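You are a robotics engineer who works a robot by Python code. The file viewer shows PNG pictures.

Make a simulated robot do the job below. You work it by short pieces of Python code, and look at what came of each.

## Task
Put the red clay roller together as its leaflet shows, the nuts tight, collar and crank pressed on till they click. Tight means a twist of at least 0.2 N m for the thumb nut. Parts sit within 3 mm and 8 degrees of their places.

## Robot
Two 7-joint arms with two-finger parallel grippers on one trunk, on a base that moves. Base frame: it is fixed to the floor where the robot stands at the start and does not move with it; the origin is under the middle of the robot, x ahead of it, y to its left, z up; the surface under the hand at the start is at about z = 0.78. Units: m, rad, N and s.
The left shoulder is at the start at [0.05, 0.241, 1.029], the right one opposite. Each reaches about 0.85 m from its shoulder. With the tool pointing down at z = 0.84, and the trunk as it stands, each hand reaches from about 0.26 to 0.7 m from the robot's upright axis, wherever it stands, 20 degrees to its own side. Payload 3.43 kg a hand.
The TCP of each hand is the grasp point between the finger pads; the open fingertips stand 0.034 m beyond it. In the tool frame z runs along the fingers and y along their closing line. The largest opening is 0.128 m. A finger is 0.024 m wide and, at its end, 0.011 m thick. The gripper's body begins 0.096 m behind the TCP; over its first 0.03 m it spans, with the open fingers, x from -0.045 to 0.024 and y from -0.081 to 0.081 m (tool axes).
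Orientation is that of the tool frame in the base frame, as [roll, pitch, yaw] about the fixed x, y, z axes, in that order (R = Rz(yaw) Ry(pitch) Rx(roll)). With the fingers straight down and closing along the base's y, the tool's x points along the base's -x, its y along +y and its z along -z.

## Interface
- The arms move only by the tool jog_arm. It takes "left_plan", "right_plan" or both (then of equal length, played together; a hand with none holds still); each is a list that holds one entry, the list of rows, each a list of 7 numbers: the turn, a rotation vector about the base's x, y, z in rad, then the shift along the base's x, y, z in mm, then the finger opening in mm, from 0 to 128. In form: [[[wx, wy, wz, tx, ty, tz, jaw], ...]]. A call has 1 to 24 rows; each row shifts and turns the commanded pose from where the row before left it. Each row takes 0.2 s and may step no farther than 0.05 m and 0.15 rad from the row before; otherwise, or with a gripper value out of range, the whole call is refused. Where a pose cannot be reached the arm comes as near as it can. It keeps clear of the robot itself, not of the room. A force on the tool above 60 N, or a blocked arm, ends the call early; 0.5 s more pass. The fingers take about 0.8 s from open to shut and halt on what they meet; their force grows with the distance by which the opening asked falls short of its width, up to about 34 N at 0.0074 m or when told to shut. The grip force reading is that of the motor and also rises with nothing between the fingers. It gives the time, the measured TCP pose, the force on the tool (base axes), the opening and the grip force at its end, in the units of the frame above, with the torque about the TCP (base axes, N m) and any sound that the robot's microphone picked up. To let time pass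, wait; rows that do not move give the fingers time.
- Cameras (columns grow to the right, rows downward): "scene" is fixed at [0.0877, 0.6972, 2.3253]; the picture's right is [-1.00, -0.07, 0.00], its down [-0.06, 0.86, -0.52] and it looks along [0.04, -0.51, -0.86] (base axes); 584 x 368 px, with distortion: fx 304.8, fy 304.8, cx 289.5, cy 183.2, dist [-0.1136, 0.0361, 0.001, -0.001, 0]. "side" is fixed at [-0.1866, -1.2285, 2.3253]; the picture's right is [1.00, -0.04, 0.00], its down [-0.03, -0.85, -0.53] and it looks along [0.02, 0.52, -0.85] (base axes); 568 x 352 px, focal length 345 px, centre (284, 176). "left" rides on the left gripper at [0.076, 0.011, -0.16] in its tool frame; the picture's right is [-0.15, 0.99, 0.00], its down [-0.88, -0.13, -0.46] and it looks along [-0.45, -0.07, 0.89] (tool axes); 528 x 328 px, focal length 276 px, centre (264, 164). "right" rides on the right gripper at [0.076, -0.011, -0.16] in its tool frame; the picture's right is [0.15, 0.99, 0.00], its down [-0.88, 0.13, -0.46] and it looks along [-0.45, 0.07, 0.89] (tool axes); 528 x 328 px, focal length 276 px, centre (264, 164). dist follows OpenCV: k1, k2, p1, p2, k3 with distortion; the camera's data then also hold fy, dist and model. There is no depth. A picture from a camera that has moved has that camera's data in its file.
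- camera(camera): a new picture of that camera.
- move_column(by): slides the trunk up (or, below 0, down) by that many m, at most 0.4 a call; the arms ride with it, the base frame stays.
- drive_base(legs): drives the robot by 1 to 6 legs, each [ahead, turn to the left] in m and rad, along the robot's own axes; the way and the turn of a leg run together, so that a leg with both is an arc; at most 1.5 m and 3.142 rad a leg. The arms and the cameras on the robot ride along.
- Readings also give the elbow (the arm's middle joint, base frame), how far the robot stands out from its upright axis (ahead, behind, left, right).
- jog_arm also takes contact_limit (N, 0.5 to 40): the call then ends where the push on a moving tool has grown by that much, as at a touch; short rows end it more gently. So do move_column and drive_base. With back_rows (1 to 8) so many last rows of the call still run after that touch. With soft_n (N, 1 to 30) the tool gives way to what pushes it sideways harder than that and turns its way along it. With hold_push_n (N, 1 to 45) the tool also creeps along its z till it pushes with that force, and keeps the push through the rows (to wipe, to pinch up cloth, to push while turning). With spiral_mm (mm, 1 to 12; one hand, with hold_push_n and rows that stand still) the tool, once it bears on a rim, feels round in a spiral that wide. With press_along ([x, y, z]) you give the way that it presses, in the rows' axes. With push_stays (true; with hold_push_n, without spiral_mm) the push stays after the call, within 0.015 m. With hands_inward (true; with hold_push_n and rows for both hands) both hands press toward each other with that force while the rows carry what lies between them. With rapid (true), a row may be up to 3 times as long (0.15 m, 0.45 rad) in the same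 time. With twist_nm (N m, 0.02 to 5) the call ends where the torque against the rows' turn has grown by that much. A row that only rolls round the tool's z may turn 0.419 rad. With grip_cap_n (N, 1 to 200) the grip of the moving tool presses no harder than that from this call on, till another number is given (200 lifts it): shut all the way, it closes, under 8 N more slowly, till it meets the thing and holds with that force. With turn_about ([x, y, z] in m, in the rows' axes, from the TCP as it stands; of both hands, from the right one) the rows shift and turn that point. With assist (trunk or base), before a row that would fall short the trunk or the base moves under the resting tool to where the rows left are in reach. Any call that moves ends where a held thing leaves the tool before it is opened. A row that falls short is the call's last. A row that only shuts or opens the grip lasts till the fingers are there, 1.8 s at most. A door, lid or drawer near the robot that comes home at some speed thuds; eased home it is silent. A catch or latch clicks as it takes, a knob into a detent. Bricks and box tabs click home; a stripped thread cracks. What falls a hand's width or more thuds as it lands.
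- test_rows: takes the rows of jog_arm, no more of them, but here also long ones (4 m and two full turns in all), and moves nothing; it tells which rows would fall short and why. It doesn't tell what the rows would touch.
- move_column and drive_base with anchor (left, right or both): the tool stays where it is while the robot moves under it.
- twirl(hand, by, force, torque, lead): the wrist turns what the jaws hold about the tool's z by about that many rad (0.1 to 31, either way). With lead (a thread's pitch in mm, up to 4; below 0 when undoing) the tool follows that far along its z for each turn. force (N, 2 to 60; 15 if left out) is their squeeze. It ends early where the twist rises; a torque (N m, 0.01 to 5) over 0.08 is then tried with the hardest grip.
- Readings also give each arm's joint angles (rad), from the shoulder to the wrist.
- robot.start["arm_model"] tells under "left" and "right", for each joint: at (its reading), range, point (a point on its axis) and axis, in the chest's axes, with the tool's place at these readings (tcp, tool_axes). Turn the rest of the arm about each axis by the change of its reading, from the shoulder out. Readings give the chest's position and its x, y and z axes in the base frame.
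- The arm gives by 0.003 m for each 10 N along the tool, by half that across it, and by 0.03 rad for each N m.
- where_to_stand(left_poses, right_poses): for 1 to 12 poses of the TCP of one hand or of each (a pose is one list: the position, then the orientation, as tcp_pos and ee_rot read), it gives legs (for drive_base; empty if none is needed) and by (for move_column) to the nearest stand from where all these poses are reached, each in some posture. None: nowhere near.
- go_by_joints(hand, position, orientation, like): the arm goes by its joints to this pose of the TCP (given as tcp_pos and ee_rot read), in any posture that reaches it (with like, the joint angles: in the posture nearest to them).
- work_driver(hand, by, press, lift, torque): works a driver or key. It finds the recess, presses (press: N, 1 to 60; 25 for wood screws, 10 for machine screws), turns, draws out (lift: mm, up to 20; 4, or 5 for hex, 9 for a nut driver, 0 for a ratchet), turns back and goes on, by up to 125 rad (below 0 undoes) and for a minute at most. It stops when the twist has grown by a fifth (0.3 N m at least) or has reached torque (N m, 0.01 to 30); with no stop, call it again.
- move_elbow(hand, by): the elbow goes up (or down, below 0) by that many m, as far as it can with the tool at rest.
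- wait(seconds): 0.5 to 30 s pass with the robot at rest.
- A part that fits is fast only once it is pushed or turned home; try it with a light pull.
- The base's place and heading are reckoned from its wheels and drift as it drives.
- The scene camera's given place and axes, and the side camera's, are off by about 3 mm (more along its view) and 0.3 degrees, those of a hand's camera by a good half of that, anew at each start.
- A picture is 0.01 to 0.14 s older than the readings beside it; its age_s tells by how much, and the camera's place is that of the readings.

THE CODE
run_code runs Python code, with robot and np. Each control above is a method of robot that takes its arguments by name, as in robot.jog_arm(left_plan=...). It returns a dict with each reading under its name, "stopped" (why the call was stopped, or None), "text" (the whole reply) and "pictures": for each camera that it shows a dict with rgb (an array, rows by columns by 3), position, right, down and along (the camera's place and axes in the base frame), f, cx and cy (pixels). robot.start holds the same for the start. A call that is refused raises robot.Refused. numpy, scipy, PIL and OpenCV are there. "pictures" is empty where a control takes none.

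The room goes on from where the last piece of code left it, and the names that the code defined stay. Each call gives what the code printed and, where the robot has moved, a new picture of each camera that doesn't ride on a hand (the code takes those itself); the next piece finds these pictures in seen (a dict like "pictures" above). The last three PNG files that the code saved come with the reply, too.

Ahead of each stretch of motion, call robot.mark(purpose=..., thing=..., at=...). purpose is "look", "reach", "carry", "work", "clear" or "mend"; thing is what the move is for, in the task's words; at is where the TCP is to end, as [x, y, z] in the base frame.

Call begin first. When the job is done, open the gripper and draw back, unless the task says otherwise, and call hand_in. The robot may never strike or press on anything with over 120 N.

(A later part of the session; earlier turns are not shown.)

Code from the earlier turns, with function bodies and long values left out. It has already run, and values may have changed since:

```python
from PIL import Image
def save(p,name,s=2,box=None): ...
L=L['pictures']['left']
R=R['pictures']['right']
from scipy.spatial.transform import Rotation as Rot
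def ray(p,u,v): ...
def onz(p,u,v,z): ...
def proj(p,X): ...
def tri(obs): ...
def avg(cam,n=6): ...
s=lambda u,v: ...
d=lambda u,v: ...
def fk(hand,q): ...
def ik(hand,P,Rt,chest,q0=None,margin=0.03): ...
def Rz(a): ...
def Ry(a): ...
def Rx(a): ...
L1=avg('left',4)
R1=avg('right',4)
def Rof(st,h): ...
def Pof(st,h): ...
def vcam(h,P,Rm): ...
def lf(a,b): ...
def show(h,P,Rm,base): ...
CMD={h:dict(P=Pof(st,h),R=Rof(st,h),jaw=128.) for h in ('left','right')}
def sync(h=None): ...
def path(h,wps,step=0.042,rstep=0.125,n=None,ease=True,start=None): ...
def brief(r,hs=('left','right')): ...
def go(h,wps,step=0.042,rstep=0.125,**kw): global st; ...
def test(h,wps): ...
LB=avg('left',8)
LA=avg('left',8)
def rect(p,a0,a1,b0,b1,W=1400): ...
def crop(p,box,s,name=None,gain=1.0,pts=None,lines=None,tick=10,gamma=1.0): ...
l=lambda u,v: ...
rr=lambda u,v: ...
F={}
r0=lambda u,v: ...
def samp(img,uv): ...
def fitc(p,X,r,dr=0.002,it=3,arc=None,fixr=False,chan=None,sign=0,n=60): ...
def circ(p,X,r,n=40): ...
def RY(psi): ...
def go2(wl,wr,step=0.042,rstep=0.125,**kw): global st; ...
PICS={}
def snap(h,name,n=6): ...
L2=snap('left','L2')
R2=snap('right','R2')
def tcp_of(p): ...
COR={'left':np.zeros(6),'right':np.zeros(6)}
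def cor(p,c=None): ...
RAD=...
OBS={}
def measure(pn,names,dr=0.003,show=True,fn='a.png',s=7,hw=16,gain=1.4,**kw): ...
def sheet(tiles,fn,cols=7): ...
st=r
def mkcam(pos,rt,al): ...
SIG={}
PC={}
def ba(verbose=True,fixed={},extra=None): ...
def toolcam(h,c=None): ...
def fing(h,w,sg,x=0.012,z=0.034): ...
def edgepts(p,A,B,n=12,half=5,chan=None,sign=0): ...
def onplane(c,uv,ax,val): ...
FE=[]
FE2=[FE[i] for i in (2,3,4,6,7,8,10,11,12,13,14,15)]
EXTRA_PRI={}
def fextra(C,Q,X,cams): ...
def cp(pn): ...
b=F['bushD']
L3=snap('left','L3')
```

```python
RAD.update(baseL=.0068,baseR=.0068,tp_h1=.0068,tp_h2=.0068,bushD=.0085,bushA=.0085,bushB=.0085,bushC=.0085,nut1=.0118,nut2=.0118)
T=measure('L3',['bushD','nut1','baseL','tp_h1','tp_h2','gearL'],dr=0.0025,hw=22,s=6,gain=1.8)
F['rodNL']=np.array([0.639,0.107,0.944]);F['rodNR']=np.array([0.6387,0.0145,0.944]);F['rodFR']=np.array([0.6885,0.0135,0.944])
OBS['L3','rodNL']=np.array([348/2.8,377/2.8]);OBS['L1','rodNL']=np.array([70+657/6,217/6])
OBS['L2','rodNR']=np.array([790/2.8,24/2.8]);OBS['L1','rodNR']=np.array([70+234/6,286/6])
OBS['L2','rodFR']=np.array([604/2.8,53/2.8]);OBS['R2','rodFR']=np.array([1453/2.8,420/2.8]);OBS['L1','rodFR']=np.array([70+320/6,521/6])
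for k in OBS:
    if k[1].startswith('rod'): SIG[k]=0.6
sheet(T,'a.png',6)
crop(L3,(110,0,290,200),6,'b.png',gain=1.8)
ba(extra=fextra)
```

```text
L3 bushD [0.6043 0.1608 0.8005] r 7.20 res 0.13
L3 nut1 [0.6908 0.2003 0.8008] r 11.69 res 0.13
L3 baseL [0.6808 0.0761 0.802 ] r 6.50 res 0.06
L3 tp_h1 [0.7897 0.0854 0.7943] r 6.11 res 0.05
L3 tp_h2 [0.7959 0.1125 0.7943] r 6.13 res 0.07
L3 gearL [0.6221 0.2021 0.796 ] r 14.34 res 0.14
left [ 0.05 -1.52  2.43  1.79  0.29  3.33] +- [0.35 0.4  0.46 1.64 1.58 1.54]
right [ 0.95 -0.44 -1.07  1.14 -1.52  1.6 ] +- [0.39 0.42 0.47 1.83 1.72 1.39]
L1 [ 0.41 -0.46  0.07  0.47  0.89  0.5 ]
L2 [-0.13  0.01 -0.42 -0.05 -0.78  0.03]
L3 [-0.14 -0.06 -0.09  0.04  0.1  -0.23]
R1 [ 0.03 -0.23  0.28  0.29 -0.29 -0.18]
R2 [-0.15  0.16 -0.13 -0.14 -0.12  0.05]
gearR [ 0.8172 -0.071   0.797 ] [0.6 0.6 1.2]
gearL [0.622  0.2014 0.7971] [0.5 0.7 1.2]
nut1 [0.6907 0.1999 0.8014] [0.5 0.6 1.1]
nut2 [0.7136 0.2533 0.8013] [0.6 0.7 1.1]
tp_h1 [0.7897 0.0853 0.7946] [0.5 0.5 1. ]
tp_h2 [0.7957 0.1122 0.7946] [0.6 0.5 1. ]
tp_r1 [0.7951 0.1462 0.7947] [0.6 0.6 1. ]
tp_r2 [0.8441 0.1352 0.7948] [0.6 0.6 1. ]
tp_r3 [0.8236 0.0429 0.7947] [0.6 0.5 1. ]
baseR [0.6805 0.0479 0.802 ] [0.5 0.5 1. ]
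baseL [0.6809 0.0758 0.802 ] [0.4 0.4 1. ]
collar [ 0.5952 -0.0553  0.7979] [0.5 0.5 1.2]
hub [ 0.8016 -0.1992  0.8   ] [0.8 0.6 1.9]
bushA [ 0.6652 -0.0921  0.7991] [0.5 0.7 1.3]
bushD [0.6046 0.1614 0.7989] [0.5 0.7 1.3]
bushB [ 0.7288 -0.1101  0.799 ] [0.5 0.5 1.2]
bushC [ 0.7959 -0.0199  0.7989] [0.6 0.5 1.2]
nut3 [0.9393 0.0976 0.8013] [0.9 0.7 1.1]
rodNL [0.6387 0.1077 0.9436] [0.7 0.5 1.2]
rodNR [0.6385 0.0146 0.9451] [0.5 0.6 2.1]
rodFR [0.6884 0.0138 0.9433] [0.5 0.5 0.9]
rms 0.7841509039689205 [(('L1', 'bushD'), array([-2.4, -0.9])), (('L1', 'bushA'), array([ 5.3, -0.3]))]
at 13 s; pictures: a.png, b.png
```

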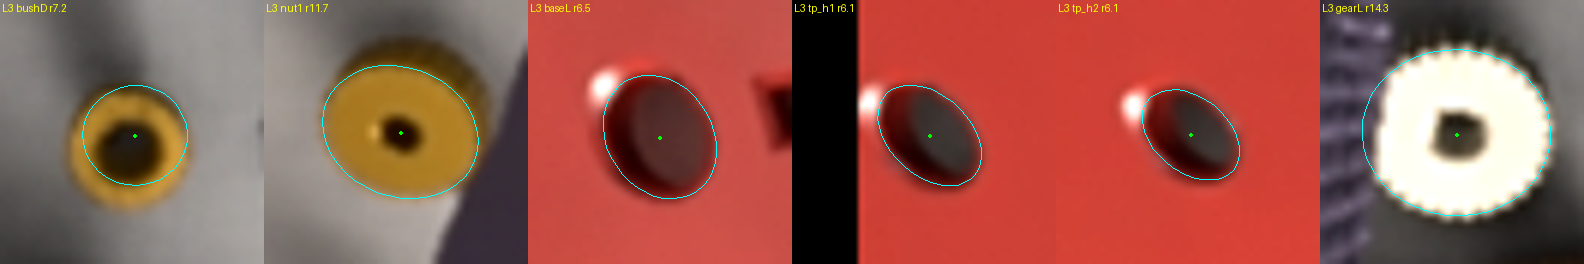

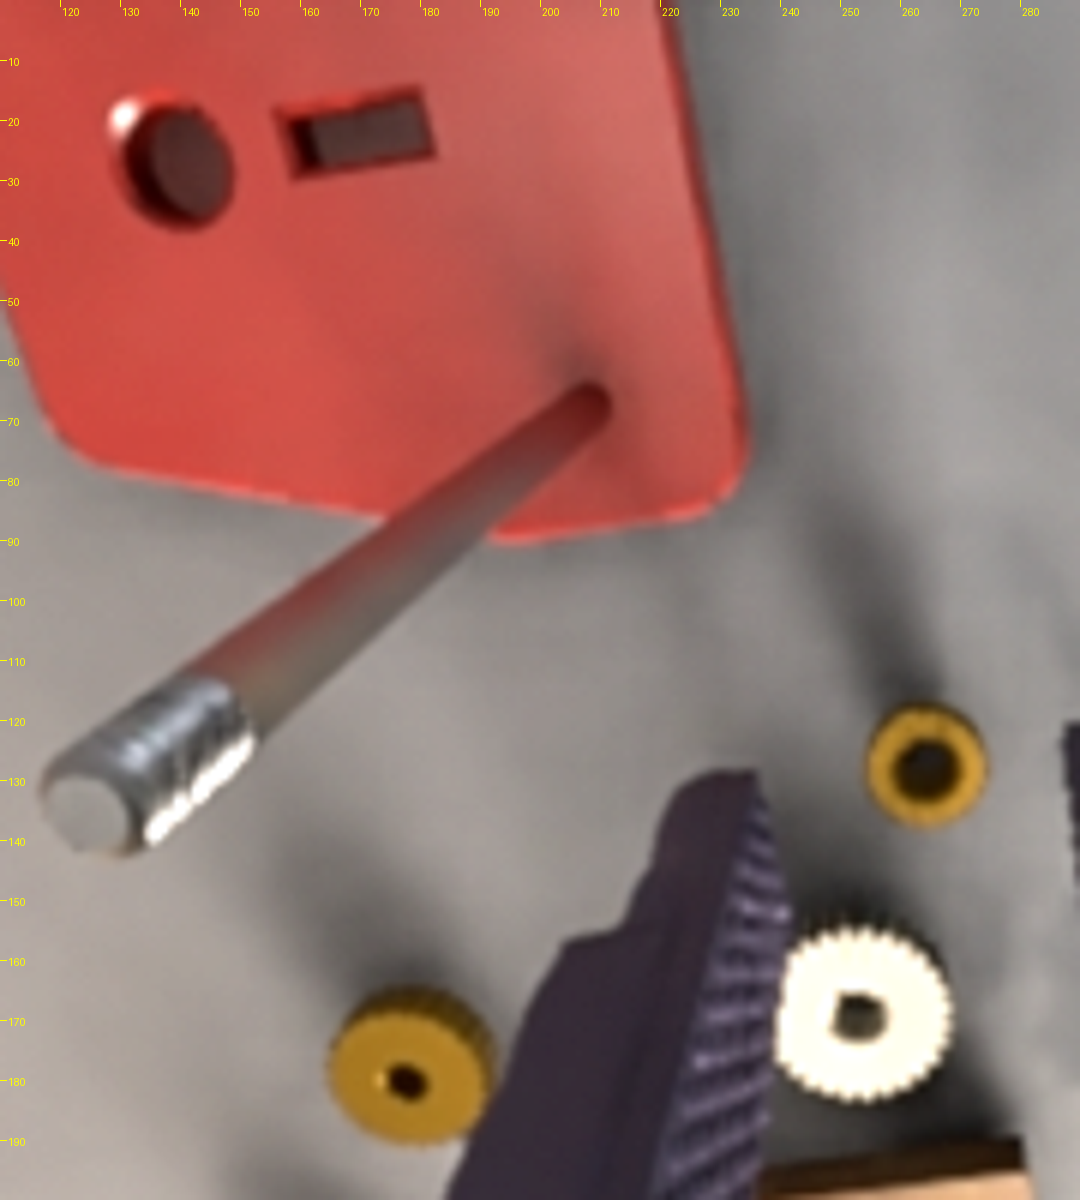

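```python
YEL=dict(chan=(1,0.5,-1.5),sign=-1)
T=measure('L3',['bushD'],dr=0.003,hw=22,s=8,gain=1.8,**YEL)
T+=measure('R2',['bushA','bushB'],dr=0.003,hw=22,s=8,gain=1.3,**YEL)
T+=measure('R1',['bushC','bushB'],dr=0.003,hw=22,s=8,gain=1.3,**YEL)
OBS.pop(('L1','bushA'))
sheet(T,'a.png',5)
ba(extra=fextra)
print(tcp_of(L3)[0])
```

```text
L3 bushD [0.6056 0.1633 0.7989] r 8.23 res 0.10
R2 bushA [ 0.665  -0.0918  0.7991] r 8.59 res 0.17
R2 bushB [ 0.7291 -0.11    0.799 ] r 8.57 res 0.12
R1 bushC [ 0.796  -0.0205  0.7989] r 8.65 res 0.13
R1 bushB [ 0.729  -0.1096  0.799 ] r 8.89 res 0.14
left [ 0.23 -1.56  2.34  1.78 -0.53  2.96] +- [0.35 0.4  0.46 1.61 1.59 1.59]
right [ 1.12 -0.44 -1.12  1.07 -2.3   1.86] +- [0.41 0.42 0.48 1.83 1.77 1.4 ]
L1 [ 0.72 -0.28 -0.    0.23  0.65  0.9 ]
L2 [-0.14 -0.07 -0.4   0.1  -0.71  0.13]
L3 [-0.08 -0.28 -0.22  0.25  0.26 -0.75]
R1 [ 0.07 -0.19  0.37  0.21 -0.18 -0.4 ]
R2 [-0.04  0.11 -0.11 -0.06 -0.17  0.33]
gearR [ 0.8174 -0.0712  0.7969] [0.6 0.5 1.2]
gearL [0.622  0.2012 0.7969] [0.5 0.7 1.2]
nut1 [0.6909 0.1999 0.801 ] [0.5 0.6 1.1]
nut2 [0.7138 0.2533 0.801 ] [0.6 0.8 1.2]
tp_h1 [0.7898 0.0851 0.7946] [0.5 0.5 1. ]
tp_h2 [0.7959 0.112  0.7946] [0.6 0.5 1. ]
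tp_r1 [0.7953 0.146  0.7947] [0.6 0.6 1.1]
tp_r2 [0.8443 0.135  0.7947] [0.6 0.6 1.1]
tp_r3 [0.8238 0.0427 0.7947] [0.6 0.5 1. ]
baseR [0.6806 0.0477 0.8021] [0.5 0.5 1. ]
baseL [0.6809 0.0755 0.8021] [0.4 0.4 1. ]
collar [ 0.5952 -0.0554  0.7983] [0.5 0.5 1.2]
hub [ 0.8018 -0.1992  0.7996] [0.8 0.6 1.9]
bushD [0.6055 0.1627 0.7992] [0.5 0.6 1.3]
bushB [ 0.7291 -0.1101  0.7991] [0.6 0.5 1.3]
bushC [ 0.7959 -0.0202  0.7991] [0.6 0.5 1.3]
nut3 [0.9398 0.0975 0.8009] [0.9 0.7 1.2]
rodNL [0.6388 0.1076 0.9432] [0.7 0.5 1.2]
rodNR [0.6385 0.0144 0.9449] [0.5 0.6 2.1]
rodFR [0.6884 0.0136 0.9434] [0.5 0.5 0.9]
rms 0.5618473200710183 []
[0.606  0.1618 0.8611]
at 13 s; pictures: a.png
```

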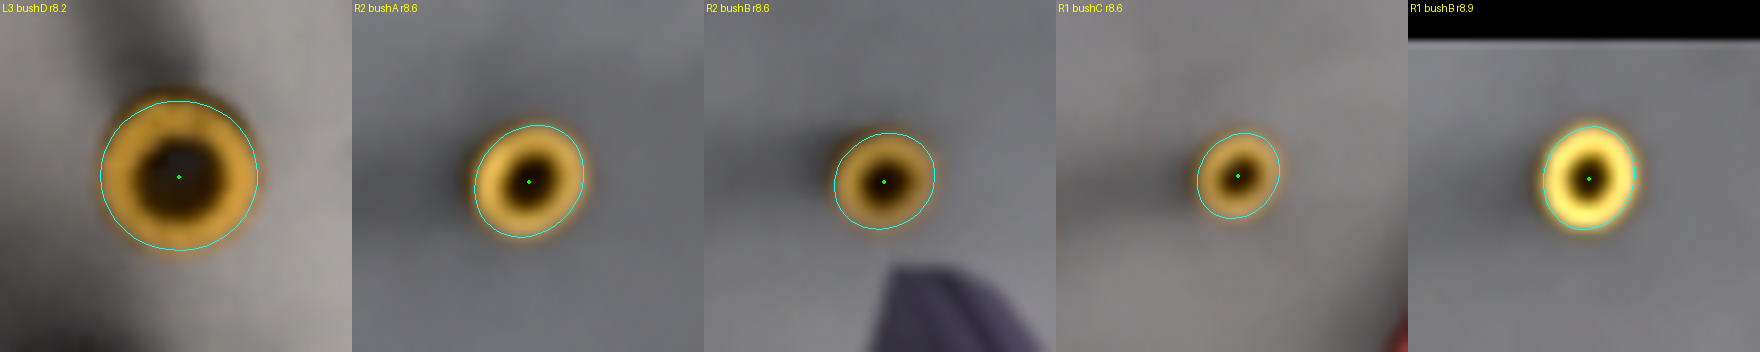

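```python
def rel(pn,target):
    """commanded position that brings the TCP to target, judged from picture pn (hand unmoved since)"""
    p=PICS[pn];h=p['hand']; return CMD[h]['P']+np.array(target)-tcp_of(p)[0]
def grip(h,jaw=0,cap=None,**kw):
    global st
    if cap: kw['grip_cap_n']=cap
    r=robot.jog_arm(**{h+'_plan':[[[0,0,0,0,0,0,jaw]]]},**kw); st=r; CMD[h]['jaw']=jaw; brief(r,(h,)); return r
b=onz(cor(L3),*OBS['L3','bushD'],0.7991)
tg=rel('L3',[b[0],b[1],0.8275]);print(tg)
r=go('left',[(tg+[0,0,.008],None,28,2),(tg,None,26,2)],contact_limit=6)
r=grip('left',0,cap=20)
L4=snap('left','L4'); crop(L4,(220,100,320,180),10,'a.png',gain=1.8); print(tcp_of(L4)[0])
```

```text
[0.6047 0.1637 0.8264]
t 15.4 stopped: None
  left P [0.604, 0.1623, 0.8293] rpy [3.141, 0.001, -1.57] F [-0.3, -0.1, -0.2] T [0.03, 0.0, -0.02] w 0.0262 g 0.1
  > left joints allow a turn about the tool's z of: [2.967, -2.967]
  err mm [-0.7 -1.4  2.9] deg [0.06 0.03 0.05]
t 16.2 stopped: None
  left P [0.6041, 0.1623, 0.8293] rpy [-3.141, -0.001, -1.57] F [-0.5, 0.0, 0.6] T [-0.02, 0.0, 0.03] w 0.0159 g 20.0
  > left joints allow a turn about the tool's z of: [2.967, -2.967]
[0.6063 0.1636 0.8296]
at 16 s; pictures: scene, side, a.png
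```

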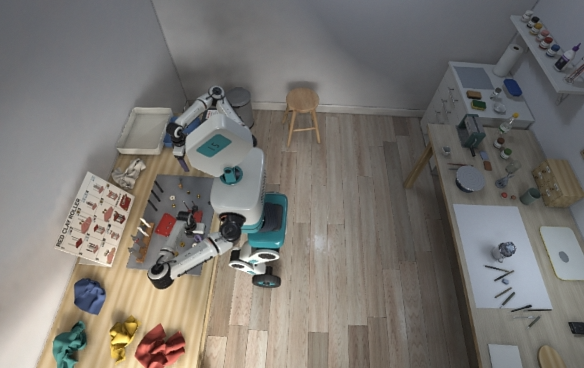

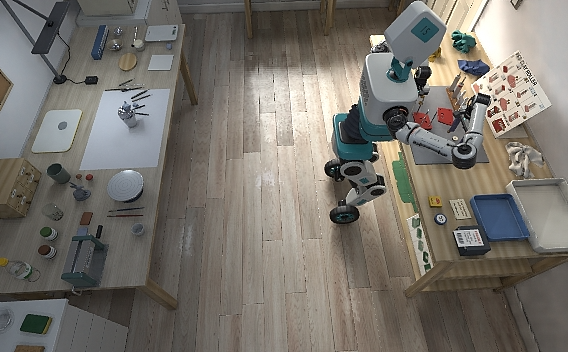

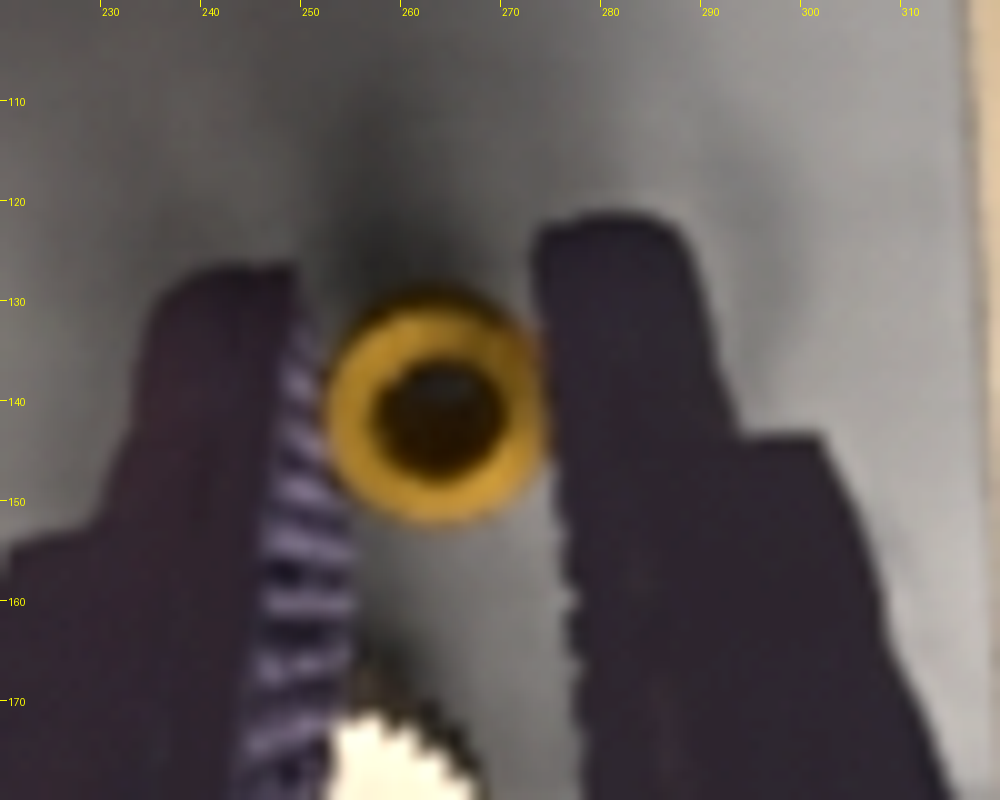

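```python
def totool(p,X):
    P,Rm=tcp_of(p); return Rm.T@(np.array(X)-P)
def fromtool(p,x):
    P,Rm=tcp_of(p); return P+Rm@np.array(x)
o=fitc(cor(L4),F['bushD'],.0083,dr=.002,**YEL); print(o); held=totool(L4,o['X']); print(held)
hR=F['baseR']
robot.mark(purpose="carry",thing="bush",at=[hR[0],hR[1],0.836])
r=go('left',[([0.607,0.163,0.85],None,0,1),([0.635,0.163,0.872],None,0,1),([0.672,0.15,0.877],None,0,1),([0.688,0.115,0.877],None,0,1),([0.686,0.075,0.873],None,0,1),([hR[0],hR[1]+0.005,0.863],None,0,1),([hR[0]-0.0005,hR[1]+0.001,0.852],None,0,1)])
L5=snap('left','L5');R5=snap('right','R5'); print(tcp_of(L5)[0])
crop(L5,(180,40,360,190),7,'a.png',gain=1.8); crop(R5,(400,40,528,160),8,'b.png',gain=1.5)
```

```text
{'X': array([0.6064, 0.1642, 0.7992]), 'r': np.float64(0.00833686282133053), 'uv': array([263.7131, 141.7526]), 'res': np.float64(0.06922511842876113), 'n': 60}
[-0.0005 -0.0001  0.0305]
t 18.0 stopped: None
  left P [0.6807, 0.048, 0.8551] rpy [-3.141, 0.001, -1.57] F [-0.7, 0.8, 0.1] T [-0.02, -0.03, -0.02] w 0.0159 g 19.7
  > left joints allow a turn about the tool's z of: [2.967, -2.967]
  err mm [ 0.6 -0.7  3.1] deg [ 0.06 -0.03  0.05]
[0.6812 0.047  0.8529]
at 18 s; pictures: scene, side, a.png, b.png
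```

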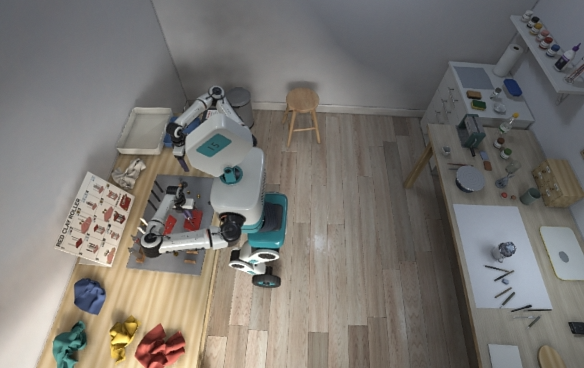

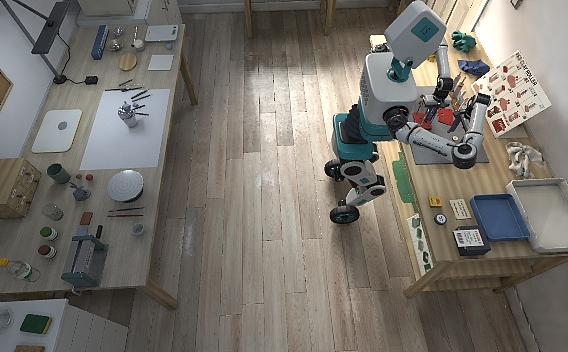

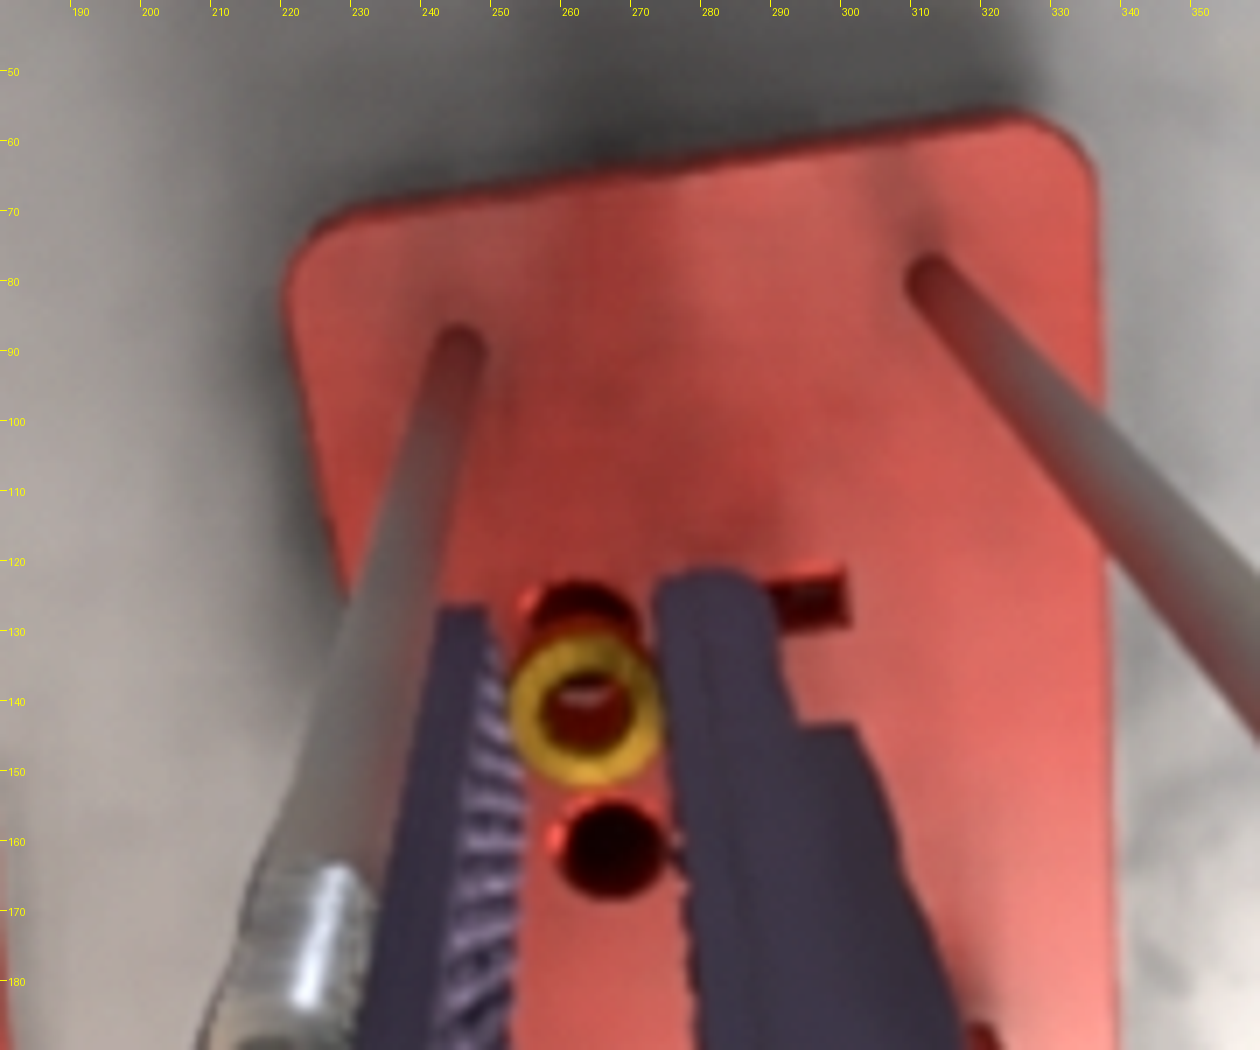

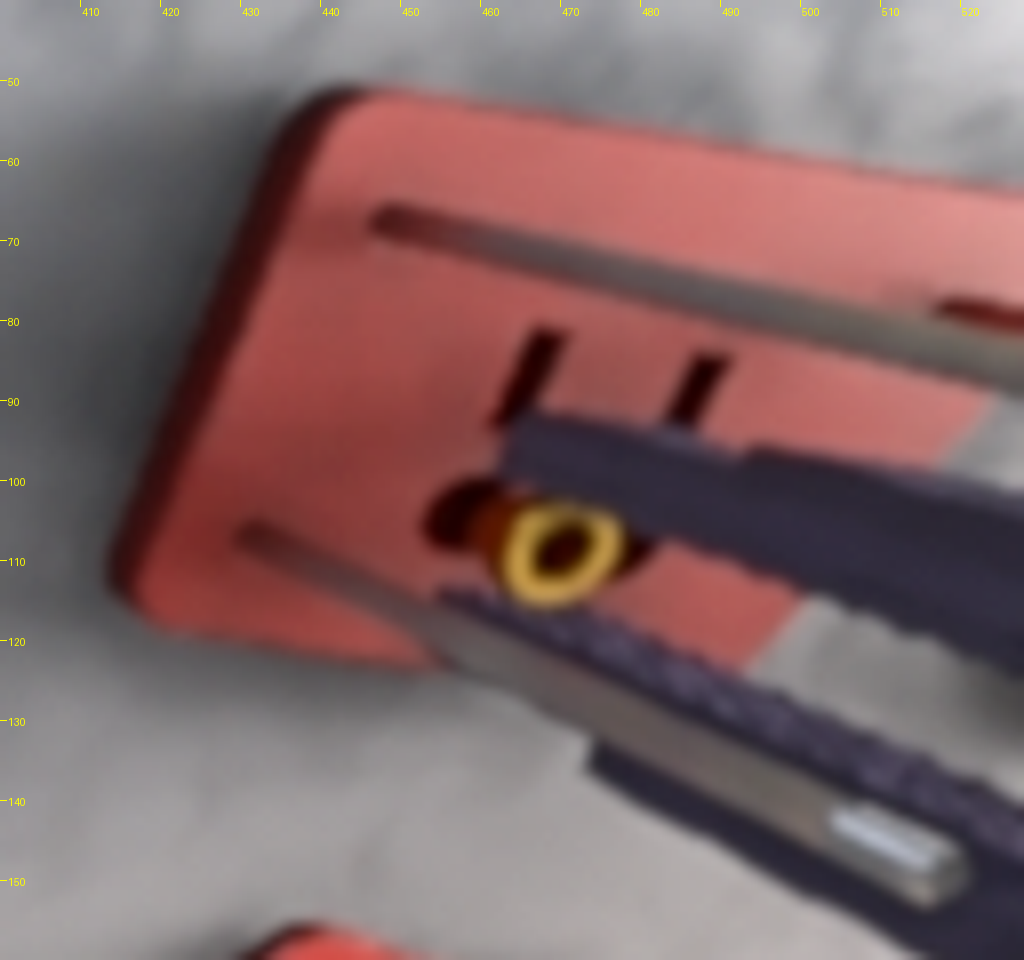

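```python
RED=dict(chan=(1,0,0),sign=1)
c=cor(L5)
oL=fitc(c,F['baseL'],.0065,dr=.002,**RED); oR=fitc(c,F['baseR'],.0063,dr=.002,arc=(190,350),fixr=False,**RED)
ob=fitc(c,fromtool(L5,held),.0083,dr=.002,**YEL)
print(oL,oR,ob,sep='\n'); print(totool(L5,ob['X']))
fNR=onz(c,180+931/7,40+281/7,0.802);fFR=onz(c,180+460/7,40+352/7,0.802);print(fNR,fFR)
crop(L5,(235,110,305,180),14,'a.png',gain=1.8,lines=[circ(c,o['X'],o['r']) for o in (oL,oR,ob)])
cR=cor(R5); o2=fitc(cR,ob['X'],.0085,dr=.003,**YEL); print(o2, tri([(c,*ob['uv']),(cR,*o2['uv'])]))
```

```text
{'X': array([0.6822, 0.0744, 0.8021]), 'r': np.float64(0.006396173617329948), 'uv': array([267.452 , 161.9151]), 'res': np.float64(0.09894086364302185), 'n': 60}
{'X': array([0.6816, 0.0463, 0.8021]), 'r': np.float64(0.00628076138320584), 'uv': array([263.2133, 130.6008]), 'res': np.float64(0.07626263269938288), 'n': 60}
{'X': array([0.6814, 0.0476, 0.8224]), 'r': np.float64(0.008231662585954806), 'uv': array([263.6845, 141.8924]), 'res': np.float64(0.12968917170256902), 'n': 45}
[-0.0006 -0.0002  0.0305]
[0.6397 0.0131 0.802 ] [0.6897 0.013  0.802 ]
{'X': array([0.6803, 0.051 , 0.8224]), 'r': np.float64(0.008983315079332364), 'uv': array([470.4856, 108.6995]), 'res': np.float64(0.17028729675710708), 'n': 53} (array([0.68  , 0.045 , 0.8296]), [array([1.4, 0.2]), array([-0.6,  0.7])])
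at 18 s; pictures: a.png
```

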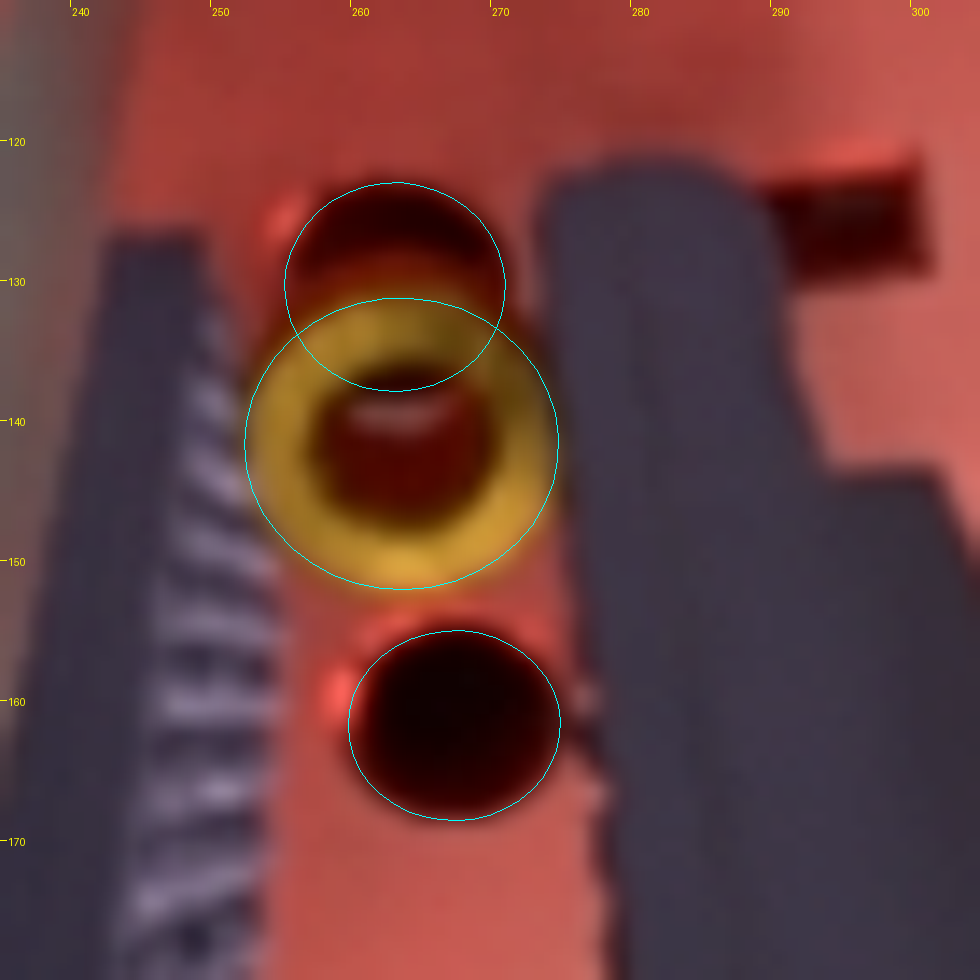

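```python
def fuse(p,r):
    h=p['hand'];P,Rm=tcp_of(p);P2,R2=Pof(r,h),Rof(r,h)
    Pm=(P+P2)/2;Rmm=Rot.from_matrix([Rm,R2]).mean().as_matrix()
    p['raw']=(P,Rm); p.update({k:v for k,v in vcam(h,Pm,Rmm).items()}); return p
def snap(h,name,n=6):
    p=avg(h,n); p['hand']=h; p['st']=st; p['cmd']=dict(CMD[h]); fuse(p,st); PICS[name]=p; return p
P0=CMD['left']['P']+[0.0002,-0.0008,0]
r=go('left',[(P0+[0,0,-.005],None,0,1),(P0+[0,0,-.019],None,0,6)],contact_limit=6)
L6=snap('left','L6'); print(tcp_of(L6)[0]); crop(L6,(200,60,340,190),8,'a.png',gain=1.8)
```

```text
t 20.1 stopped: stopped in row 7 (left hand): the force on the tool changed by as much as was asked; the commanded pose now lies on the row's line, as far along as the tool got
  left P [0.6815, 0.0478, 0.8395] rpy [-3.141, 0.001, -1.57] F [1.3, -0.2, -0.7] T [0.01, -0.01, 0.01] w 0.0159 g 19.9
  > left joints allow a turn about the tool's z of: [2.967, -2.967]
  > stopped in row 7 (left hand): the force on the tool changed by as much as was asked; the commanded pose now lies on the row's line, as far along as the tool got
[0.6814 0.048  0.8388]
at 20 s; pictures: scene, side, a.png
```

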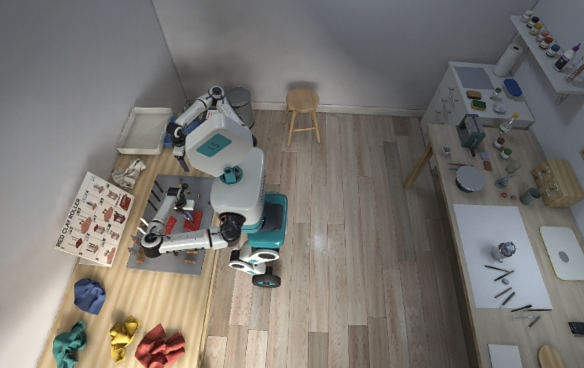

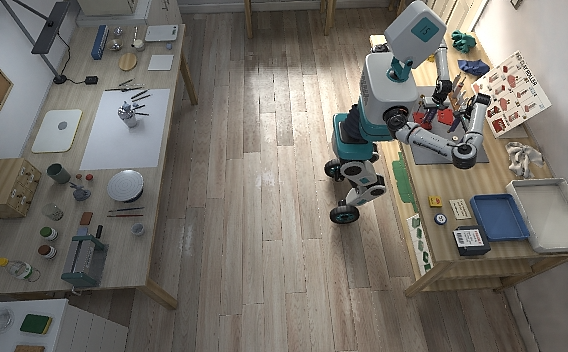

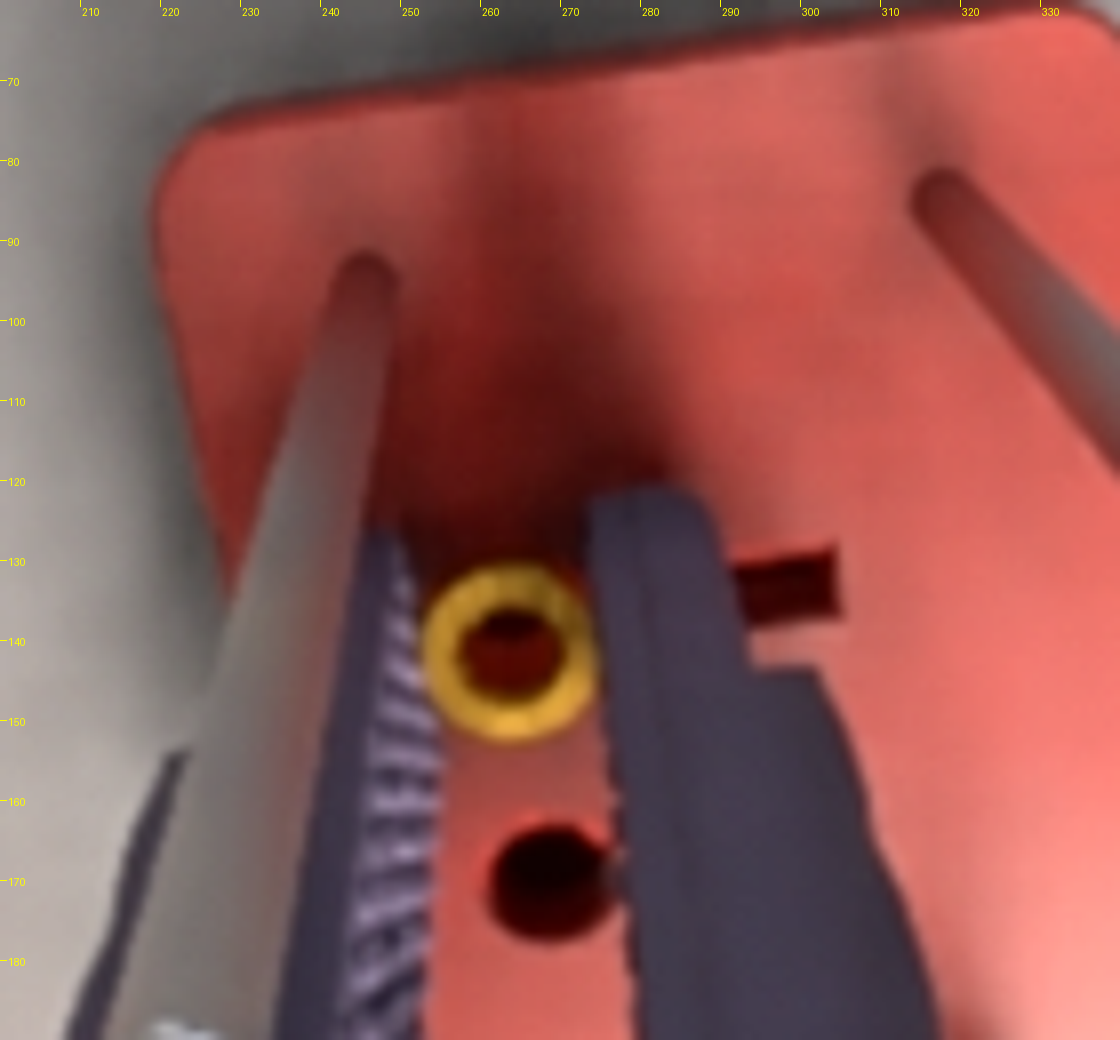

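```python
import re
def _after_stop(h,r,rows,start):
    m=re.search(r'row (\d+)',r['stopped'] or ''); k=int(m.group(1)) if m else len(rows); k=min(k,len(rows))
    P=np.array(start['P']);Rm=start['R']; segs=[]
    for row in rows[:k]:
        P2=P+np.array(row[3:6])/1000; R2=Rot.from_rotvec(row[:3]).as_matrix()@Rm; segs.append((P,P2,Rm,R2)); P,Rm=P2,R2
    M=Pof(r,h);Rme=Rof(r,h); A,B,Ra_,Rb_=segs[-1]; d=B-A
    if np.linalg.norm(d)>1e-6:
        d/=np.linalg.norm(d); Pn=A+d*((M-A)@d)
    else: Pn=B
    if np.linalg.norm(Pn-M)>0.004: Pn=M
    Rn=Rb_ if Rot.from_matrix(Rme@Rb_.T).magnitude()<0.012 else Rme
    CMD[h]=dict(P=Pn,R=Rn,jaw=rows[k-1][6])
def go(h,wps,step=0.042,rstep=0.125,**kw):
    global st
    rows,end=path(h,wps,step,rstep); start=dict(CMD[h]); assert len(rows)<=24,len(rows)
    r=robot.jog_arm(**{h+'_plan':[rows]},**kw); st=r
    brief(r,(h,))
    if r['stopped']: _after_stop(h,r,rows,start)
    else: CMD[h]=end
    print('  err mm',np.round((Pof(r,h)-CMD[h]['P'])*1000,1),'deg',np.round(np.degrees(Rot.from_matrix(Rof(r,h)@CMD[h]['R'].T).as_rotvec()),2))
    return r
def brief(r,hs=('left','right')):
    print('t',r['t'],'stopped:',r['stopped'])
    for h in hs: print(' ',h,'P',r[h+'_tcp_pos'],'rpy',r[h+'_ee_rot'],'F',r.get(h+'_mean force',r[h+'_force']),'T',r[h+'_ft_torque'],'w',r[h+'_grip_width'],'g',r[h+'_grip_force'])
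    known=('t:','left_','right_','trunk travel','robot x','stands out','chest ','stopped in')
    for l in r['text'].split('\n'):
        if not l.startswith(known): print('  >',l)
CMD['left'].update(P=np.array([0.681,0.0474,0.8388]),R=RY(90)); CMD['right']['P']=CMD['right']['P']+[-0.0005,0.0014,0.0015]
robot.mark(purpose="clear",thing="bush",at=[0.681,0.0474,0.885])
r=grip('left',28)
b=F['bushB']
wl=[([0.681,0.0474,0.878],None,28,1),([0.69,0.055,0.92],None,34,1),([0.715,0.075,0.955],None,40,1),([0.80,0.19,1.02],None,48),([0.893,0.286,1.02],None,48)]
wr=[(None,None,90,2),([0.722,-0.14,0.95],RY(-65),45,9),([b[0],b[1],0.895],RY(-85),36,3),([b[0],b[1],0.86],None,34,2)]
test('left',wl);test('right',wr+[([0.745,0,0.885],None,None),([0.681,0.0755,0.85],None,None)])
robot.mark(purpose="reach",thing="second bush and plain roller",at=[b[0],b[1],0.86])
r=go2(wl,wr)
L7=snap('left','L7');R7=snap('right','R7')
save(L7,'l.png',2.8);save(R7,'r.png',2.8)
```

```text
t 20.8 stopped: None
  left P [0.6793, 0.0457, 0.839] rpy [-3.141, 0.001, -1.57] F [0.22, 0.47, -0.11] T [-0.02, -0.03, -0.01] w 0.028 g 0.0
  > left joints allow a turn about the tool's z of: [2.967, -2.967]
every row is in reach
right hand would fall short: row 17, 18 (row 17: the arm would meet the other arm; short by 0.081 m and 0.0 rad; the last pose is in reach with the trunk moved by -0.2 m; with assist the robot looks for a place from which the rows are in reach)
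t 24.6 stopped: None
  left P [0.8904, 0.2853, 1.0184] rpy [-3.137, 0.003, -1.573] F [0.3, 0.1, 0.1] T [-0.04, -0.01, 0.01] w 0.0483 g 0.0
  right P [0.7295, -0.1107, 0.8607] rpy [3.14, 0.001, 1.657] F [0.1, 0.0, 0.0] T [0.0, 0.01, -0.03] w 0.0387 g 0.1
  > left joints allow a turn about the tool's z of: [1.92, -4.189]
  > right joints allow a turn about the tool's z of: [3.491, -2.618]
  err left [-2.6 -0.7 -1.6] deg [ 0.17 -0.26 -0.13]
  err right [ 0.4 -0.6  0.7] deg [-0.05 -0.1  -0.06]
at 25 s; pictures: scene, side, l.png, r.png
```

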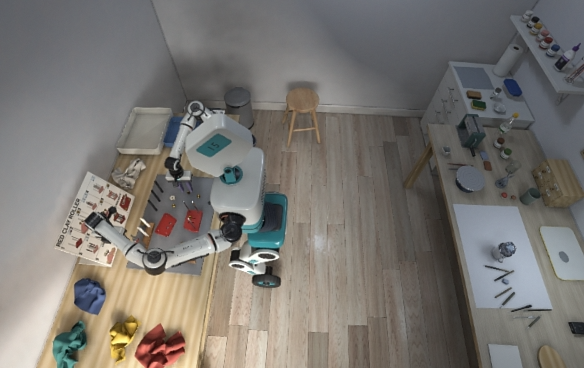

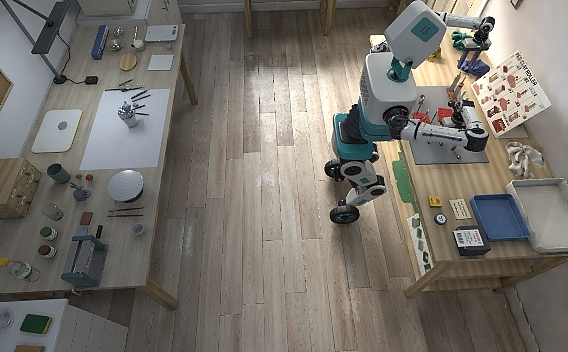

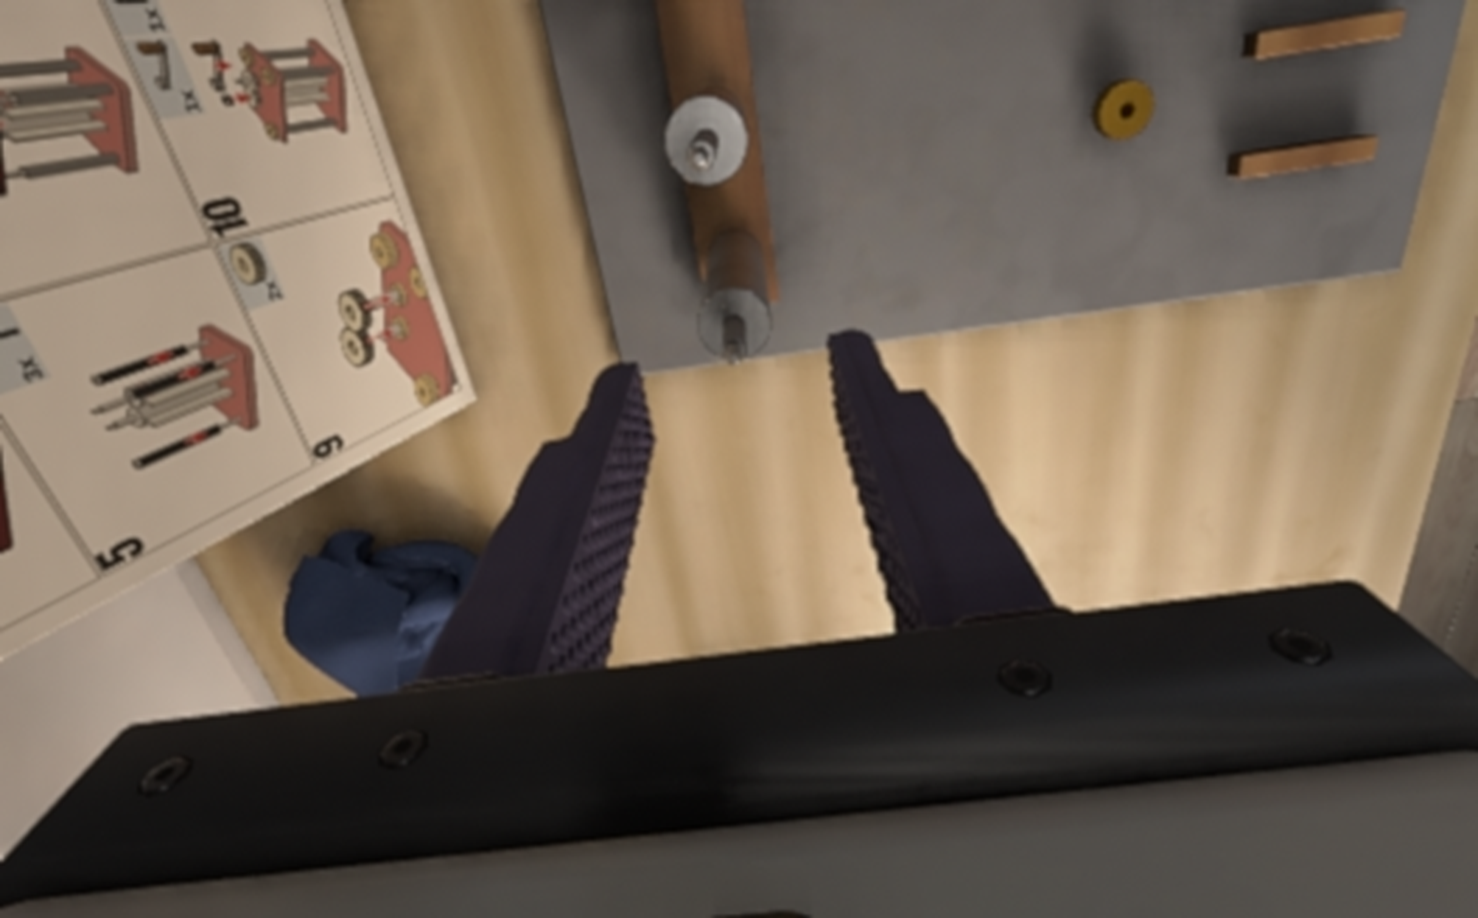

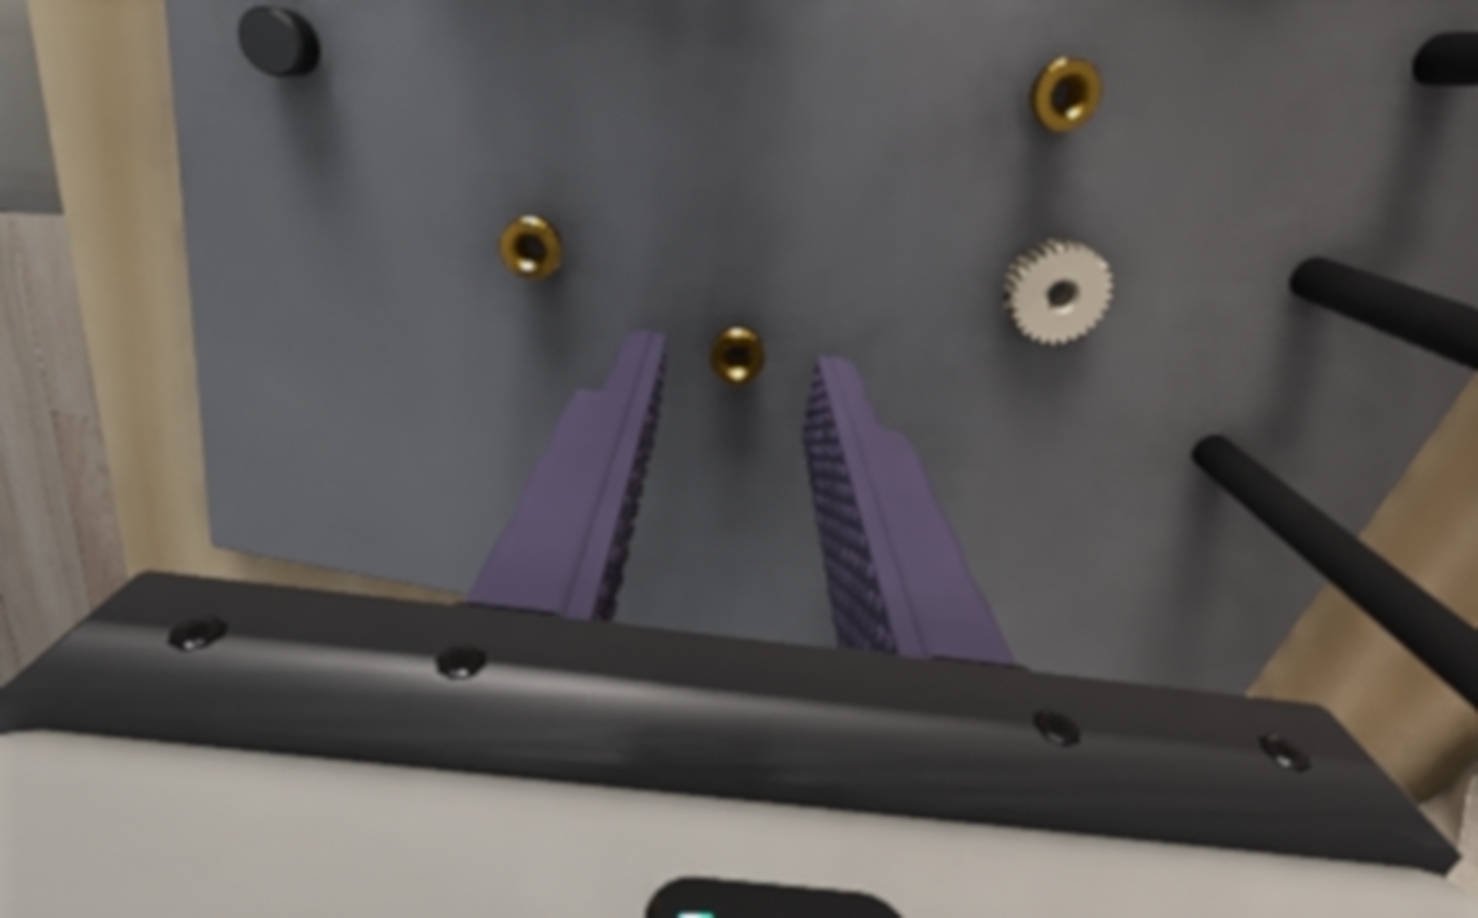

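```python
F['bushA']=np.array([0.665,-0.0918,0.7991])
T=measure('R7',['bushA','bushB','bushC'],dr=0.0025,hw=24,s=6,gain=1.5,**YEL)
T+=measure('R7',['gearR','collar'],dr=0.002,hw=24,s=6,gain=1.2)
T+=measure('L7',['nut2'],dr=0.0025,hw=24,s=6,gain=1.5,**YEL)
sheet(T,'a.png',6)
im1=crop(L7,(228,25,288,135),10,gain=1.4); im2=crop(R7,(350,75,410,130),14,gain=1.2)
W=Image.new('RGB',(1440,1100));W.paste(im1,(0,0));W.paste(im2,(600,0));W.save('b.png')
print(tcp_of(R7)[0],R7['raw'][0],tcp_of(L7)[0],L7['raw'][0])
```

```text
R7 bushA [ 0.6641 -0.0935  0.7991] r 8.48 res 0.08
R7 bushB [ 0.7286 -0.111   0.7991] r 8.24 res 0.16
R7 bushC [ 0.7961 -0.022   0.7991] r 8.40 res 0.08
R7 gearR [ 0.8175 -0.0719  0.7969] r 14.40 res 0.14
R7 collar [ 0.594  -0.0566  0.7983] r 8.14 res 0.08
L7 nut2 [0.7142 0.2535 0.801 ] r 11.75 res 0.06
[ 0.7281 -0.1101  0.8609] [ 0.7267 -0.1094  0.861 ] [0.8911 0.2856 1.0182] [0.8917 0.286  1.0181]
at 25 s; pictures: a.png, b.png
```

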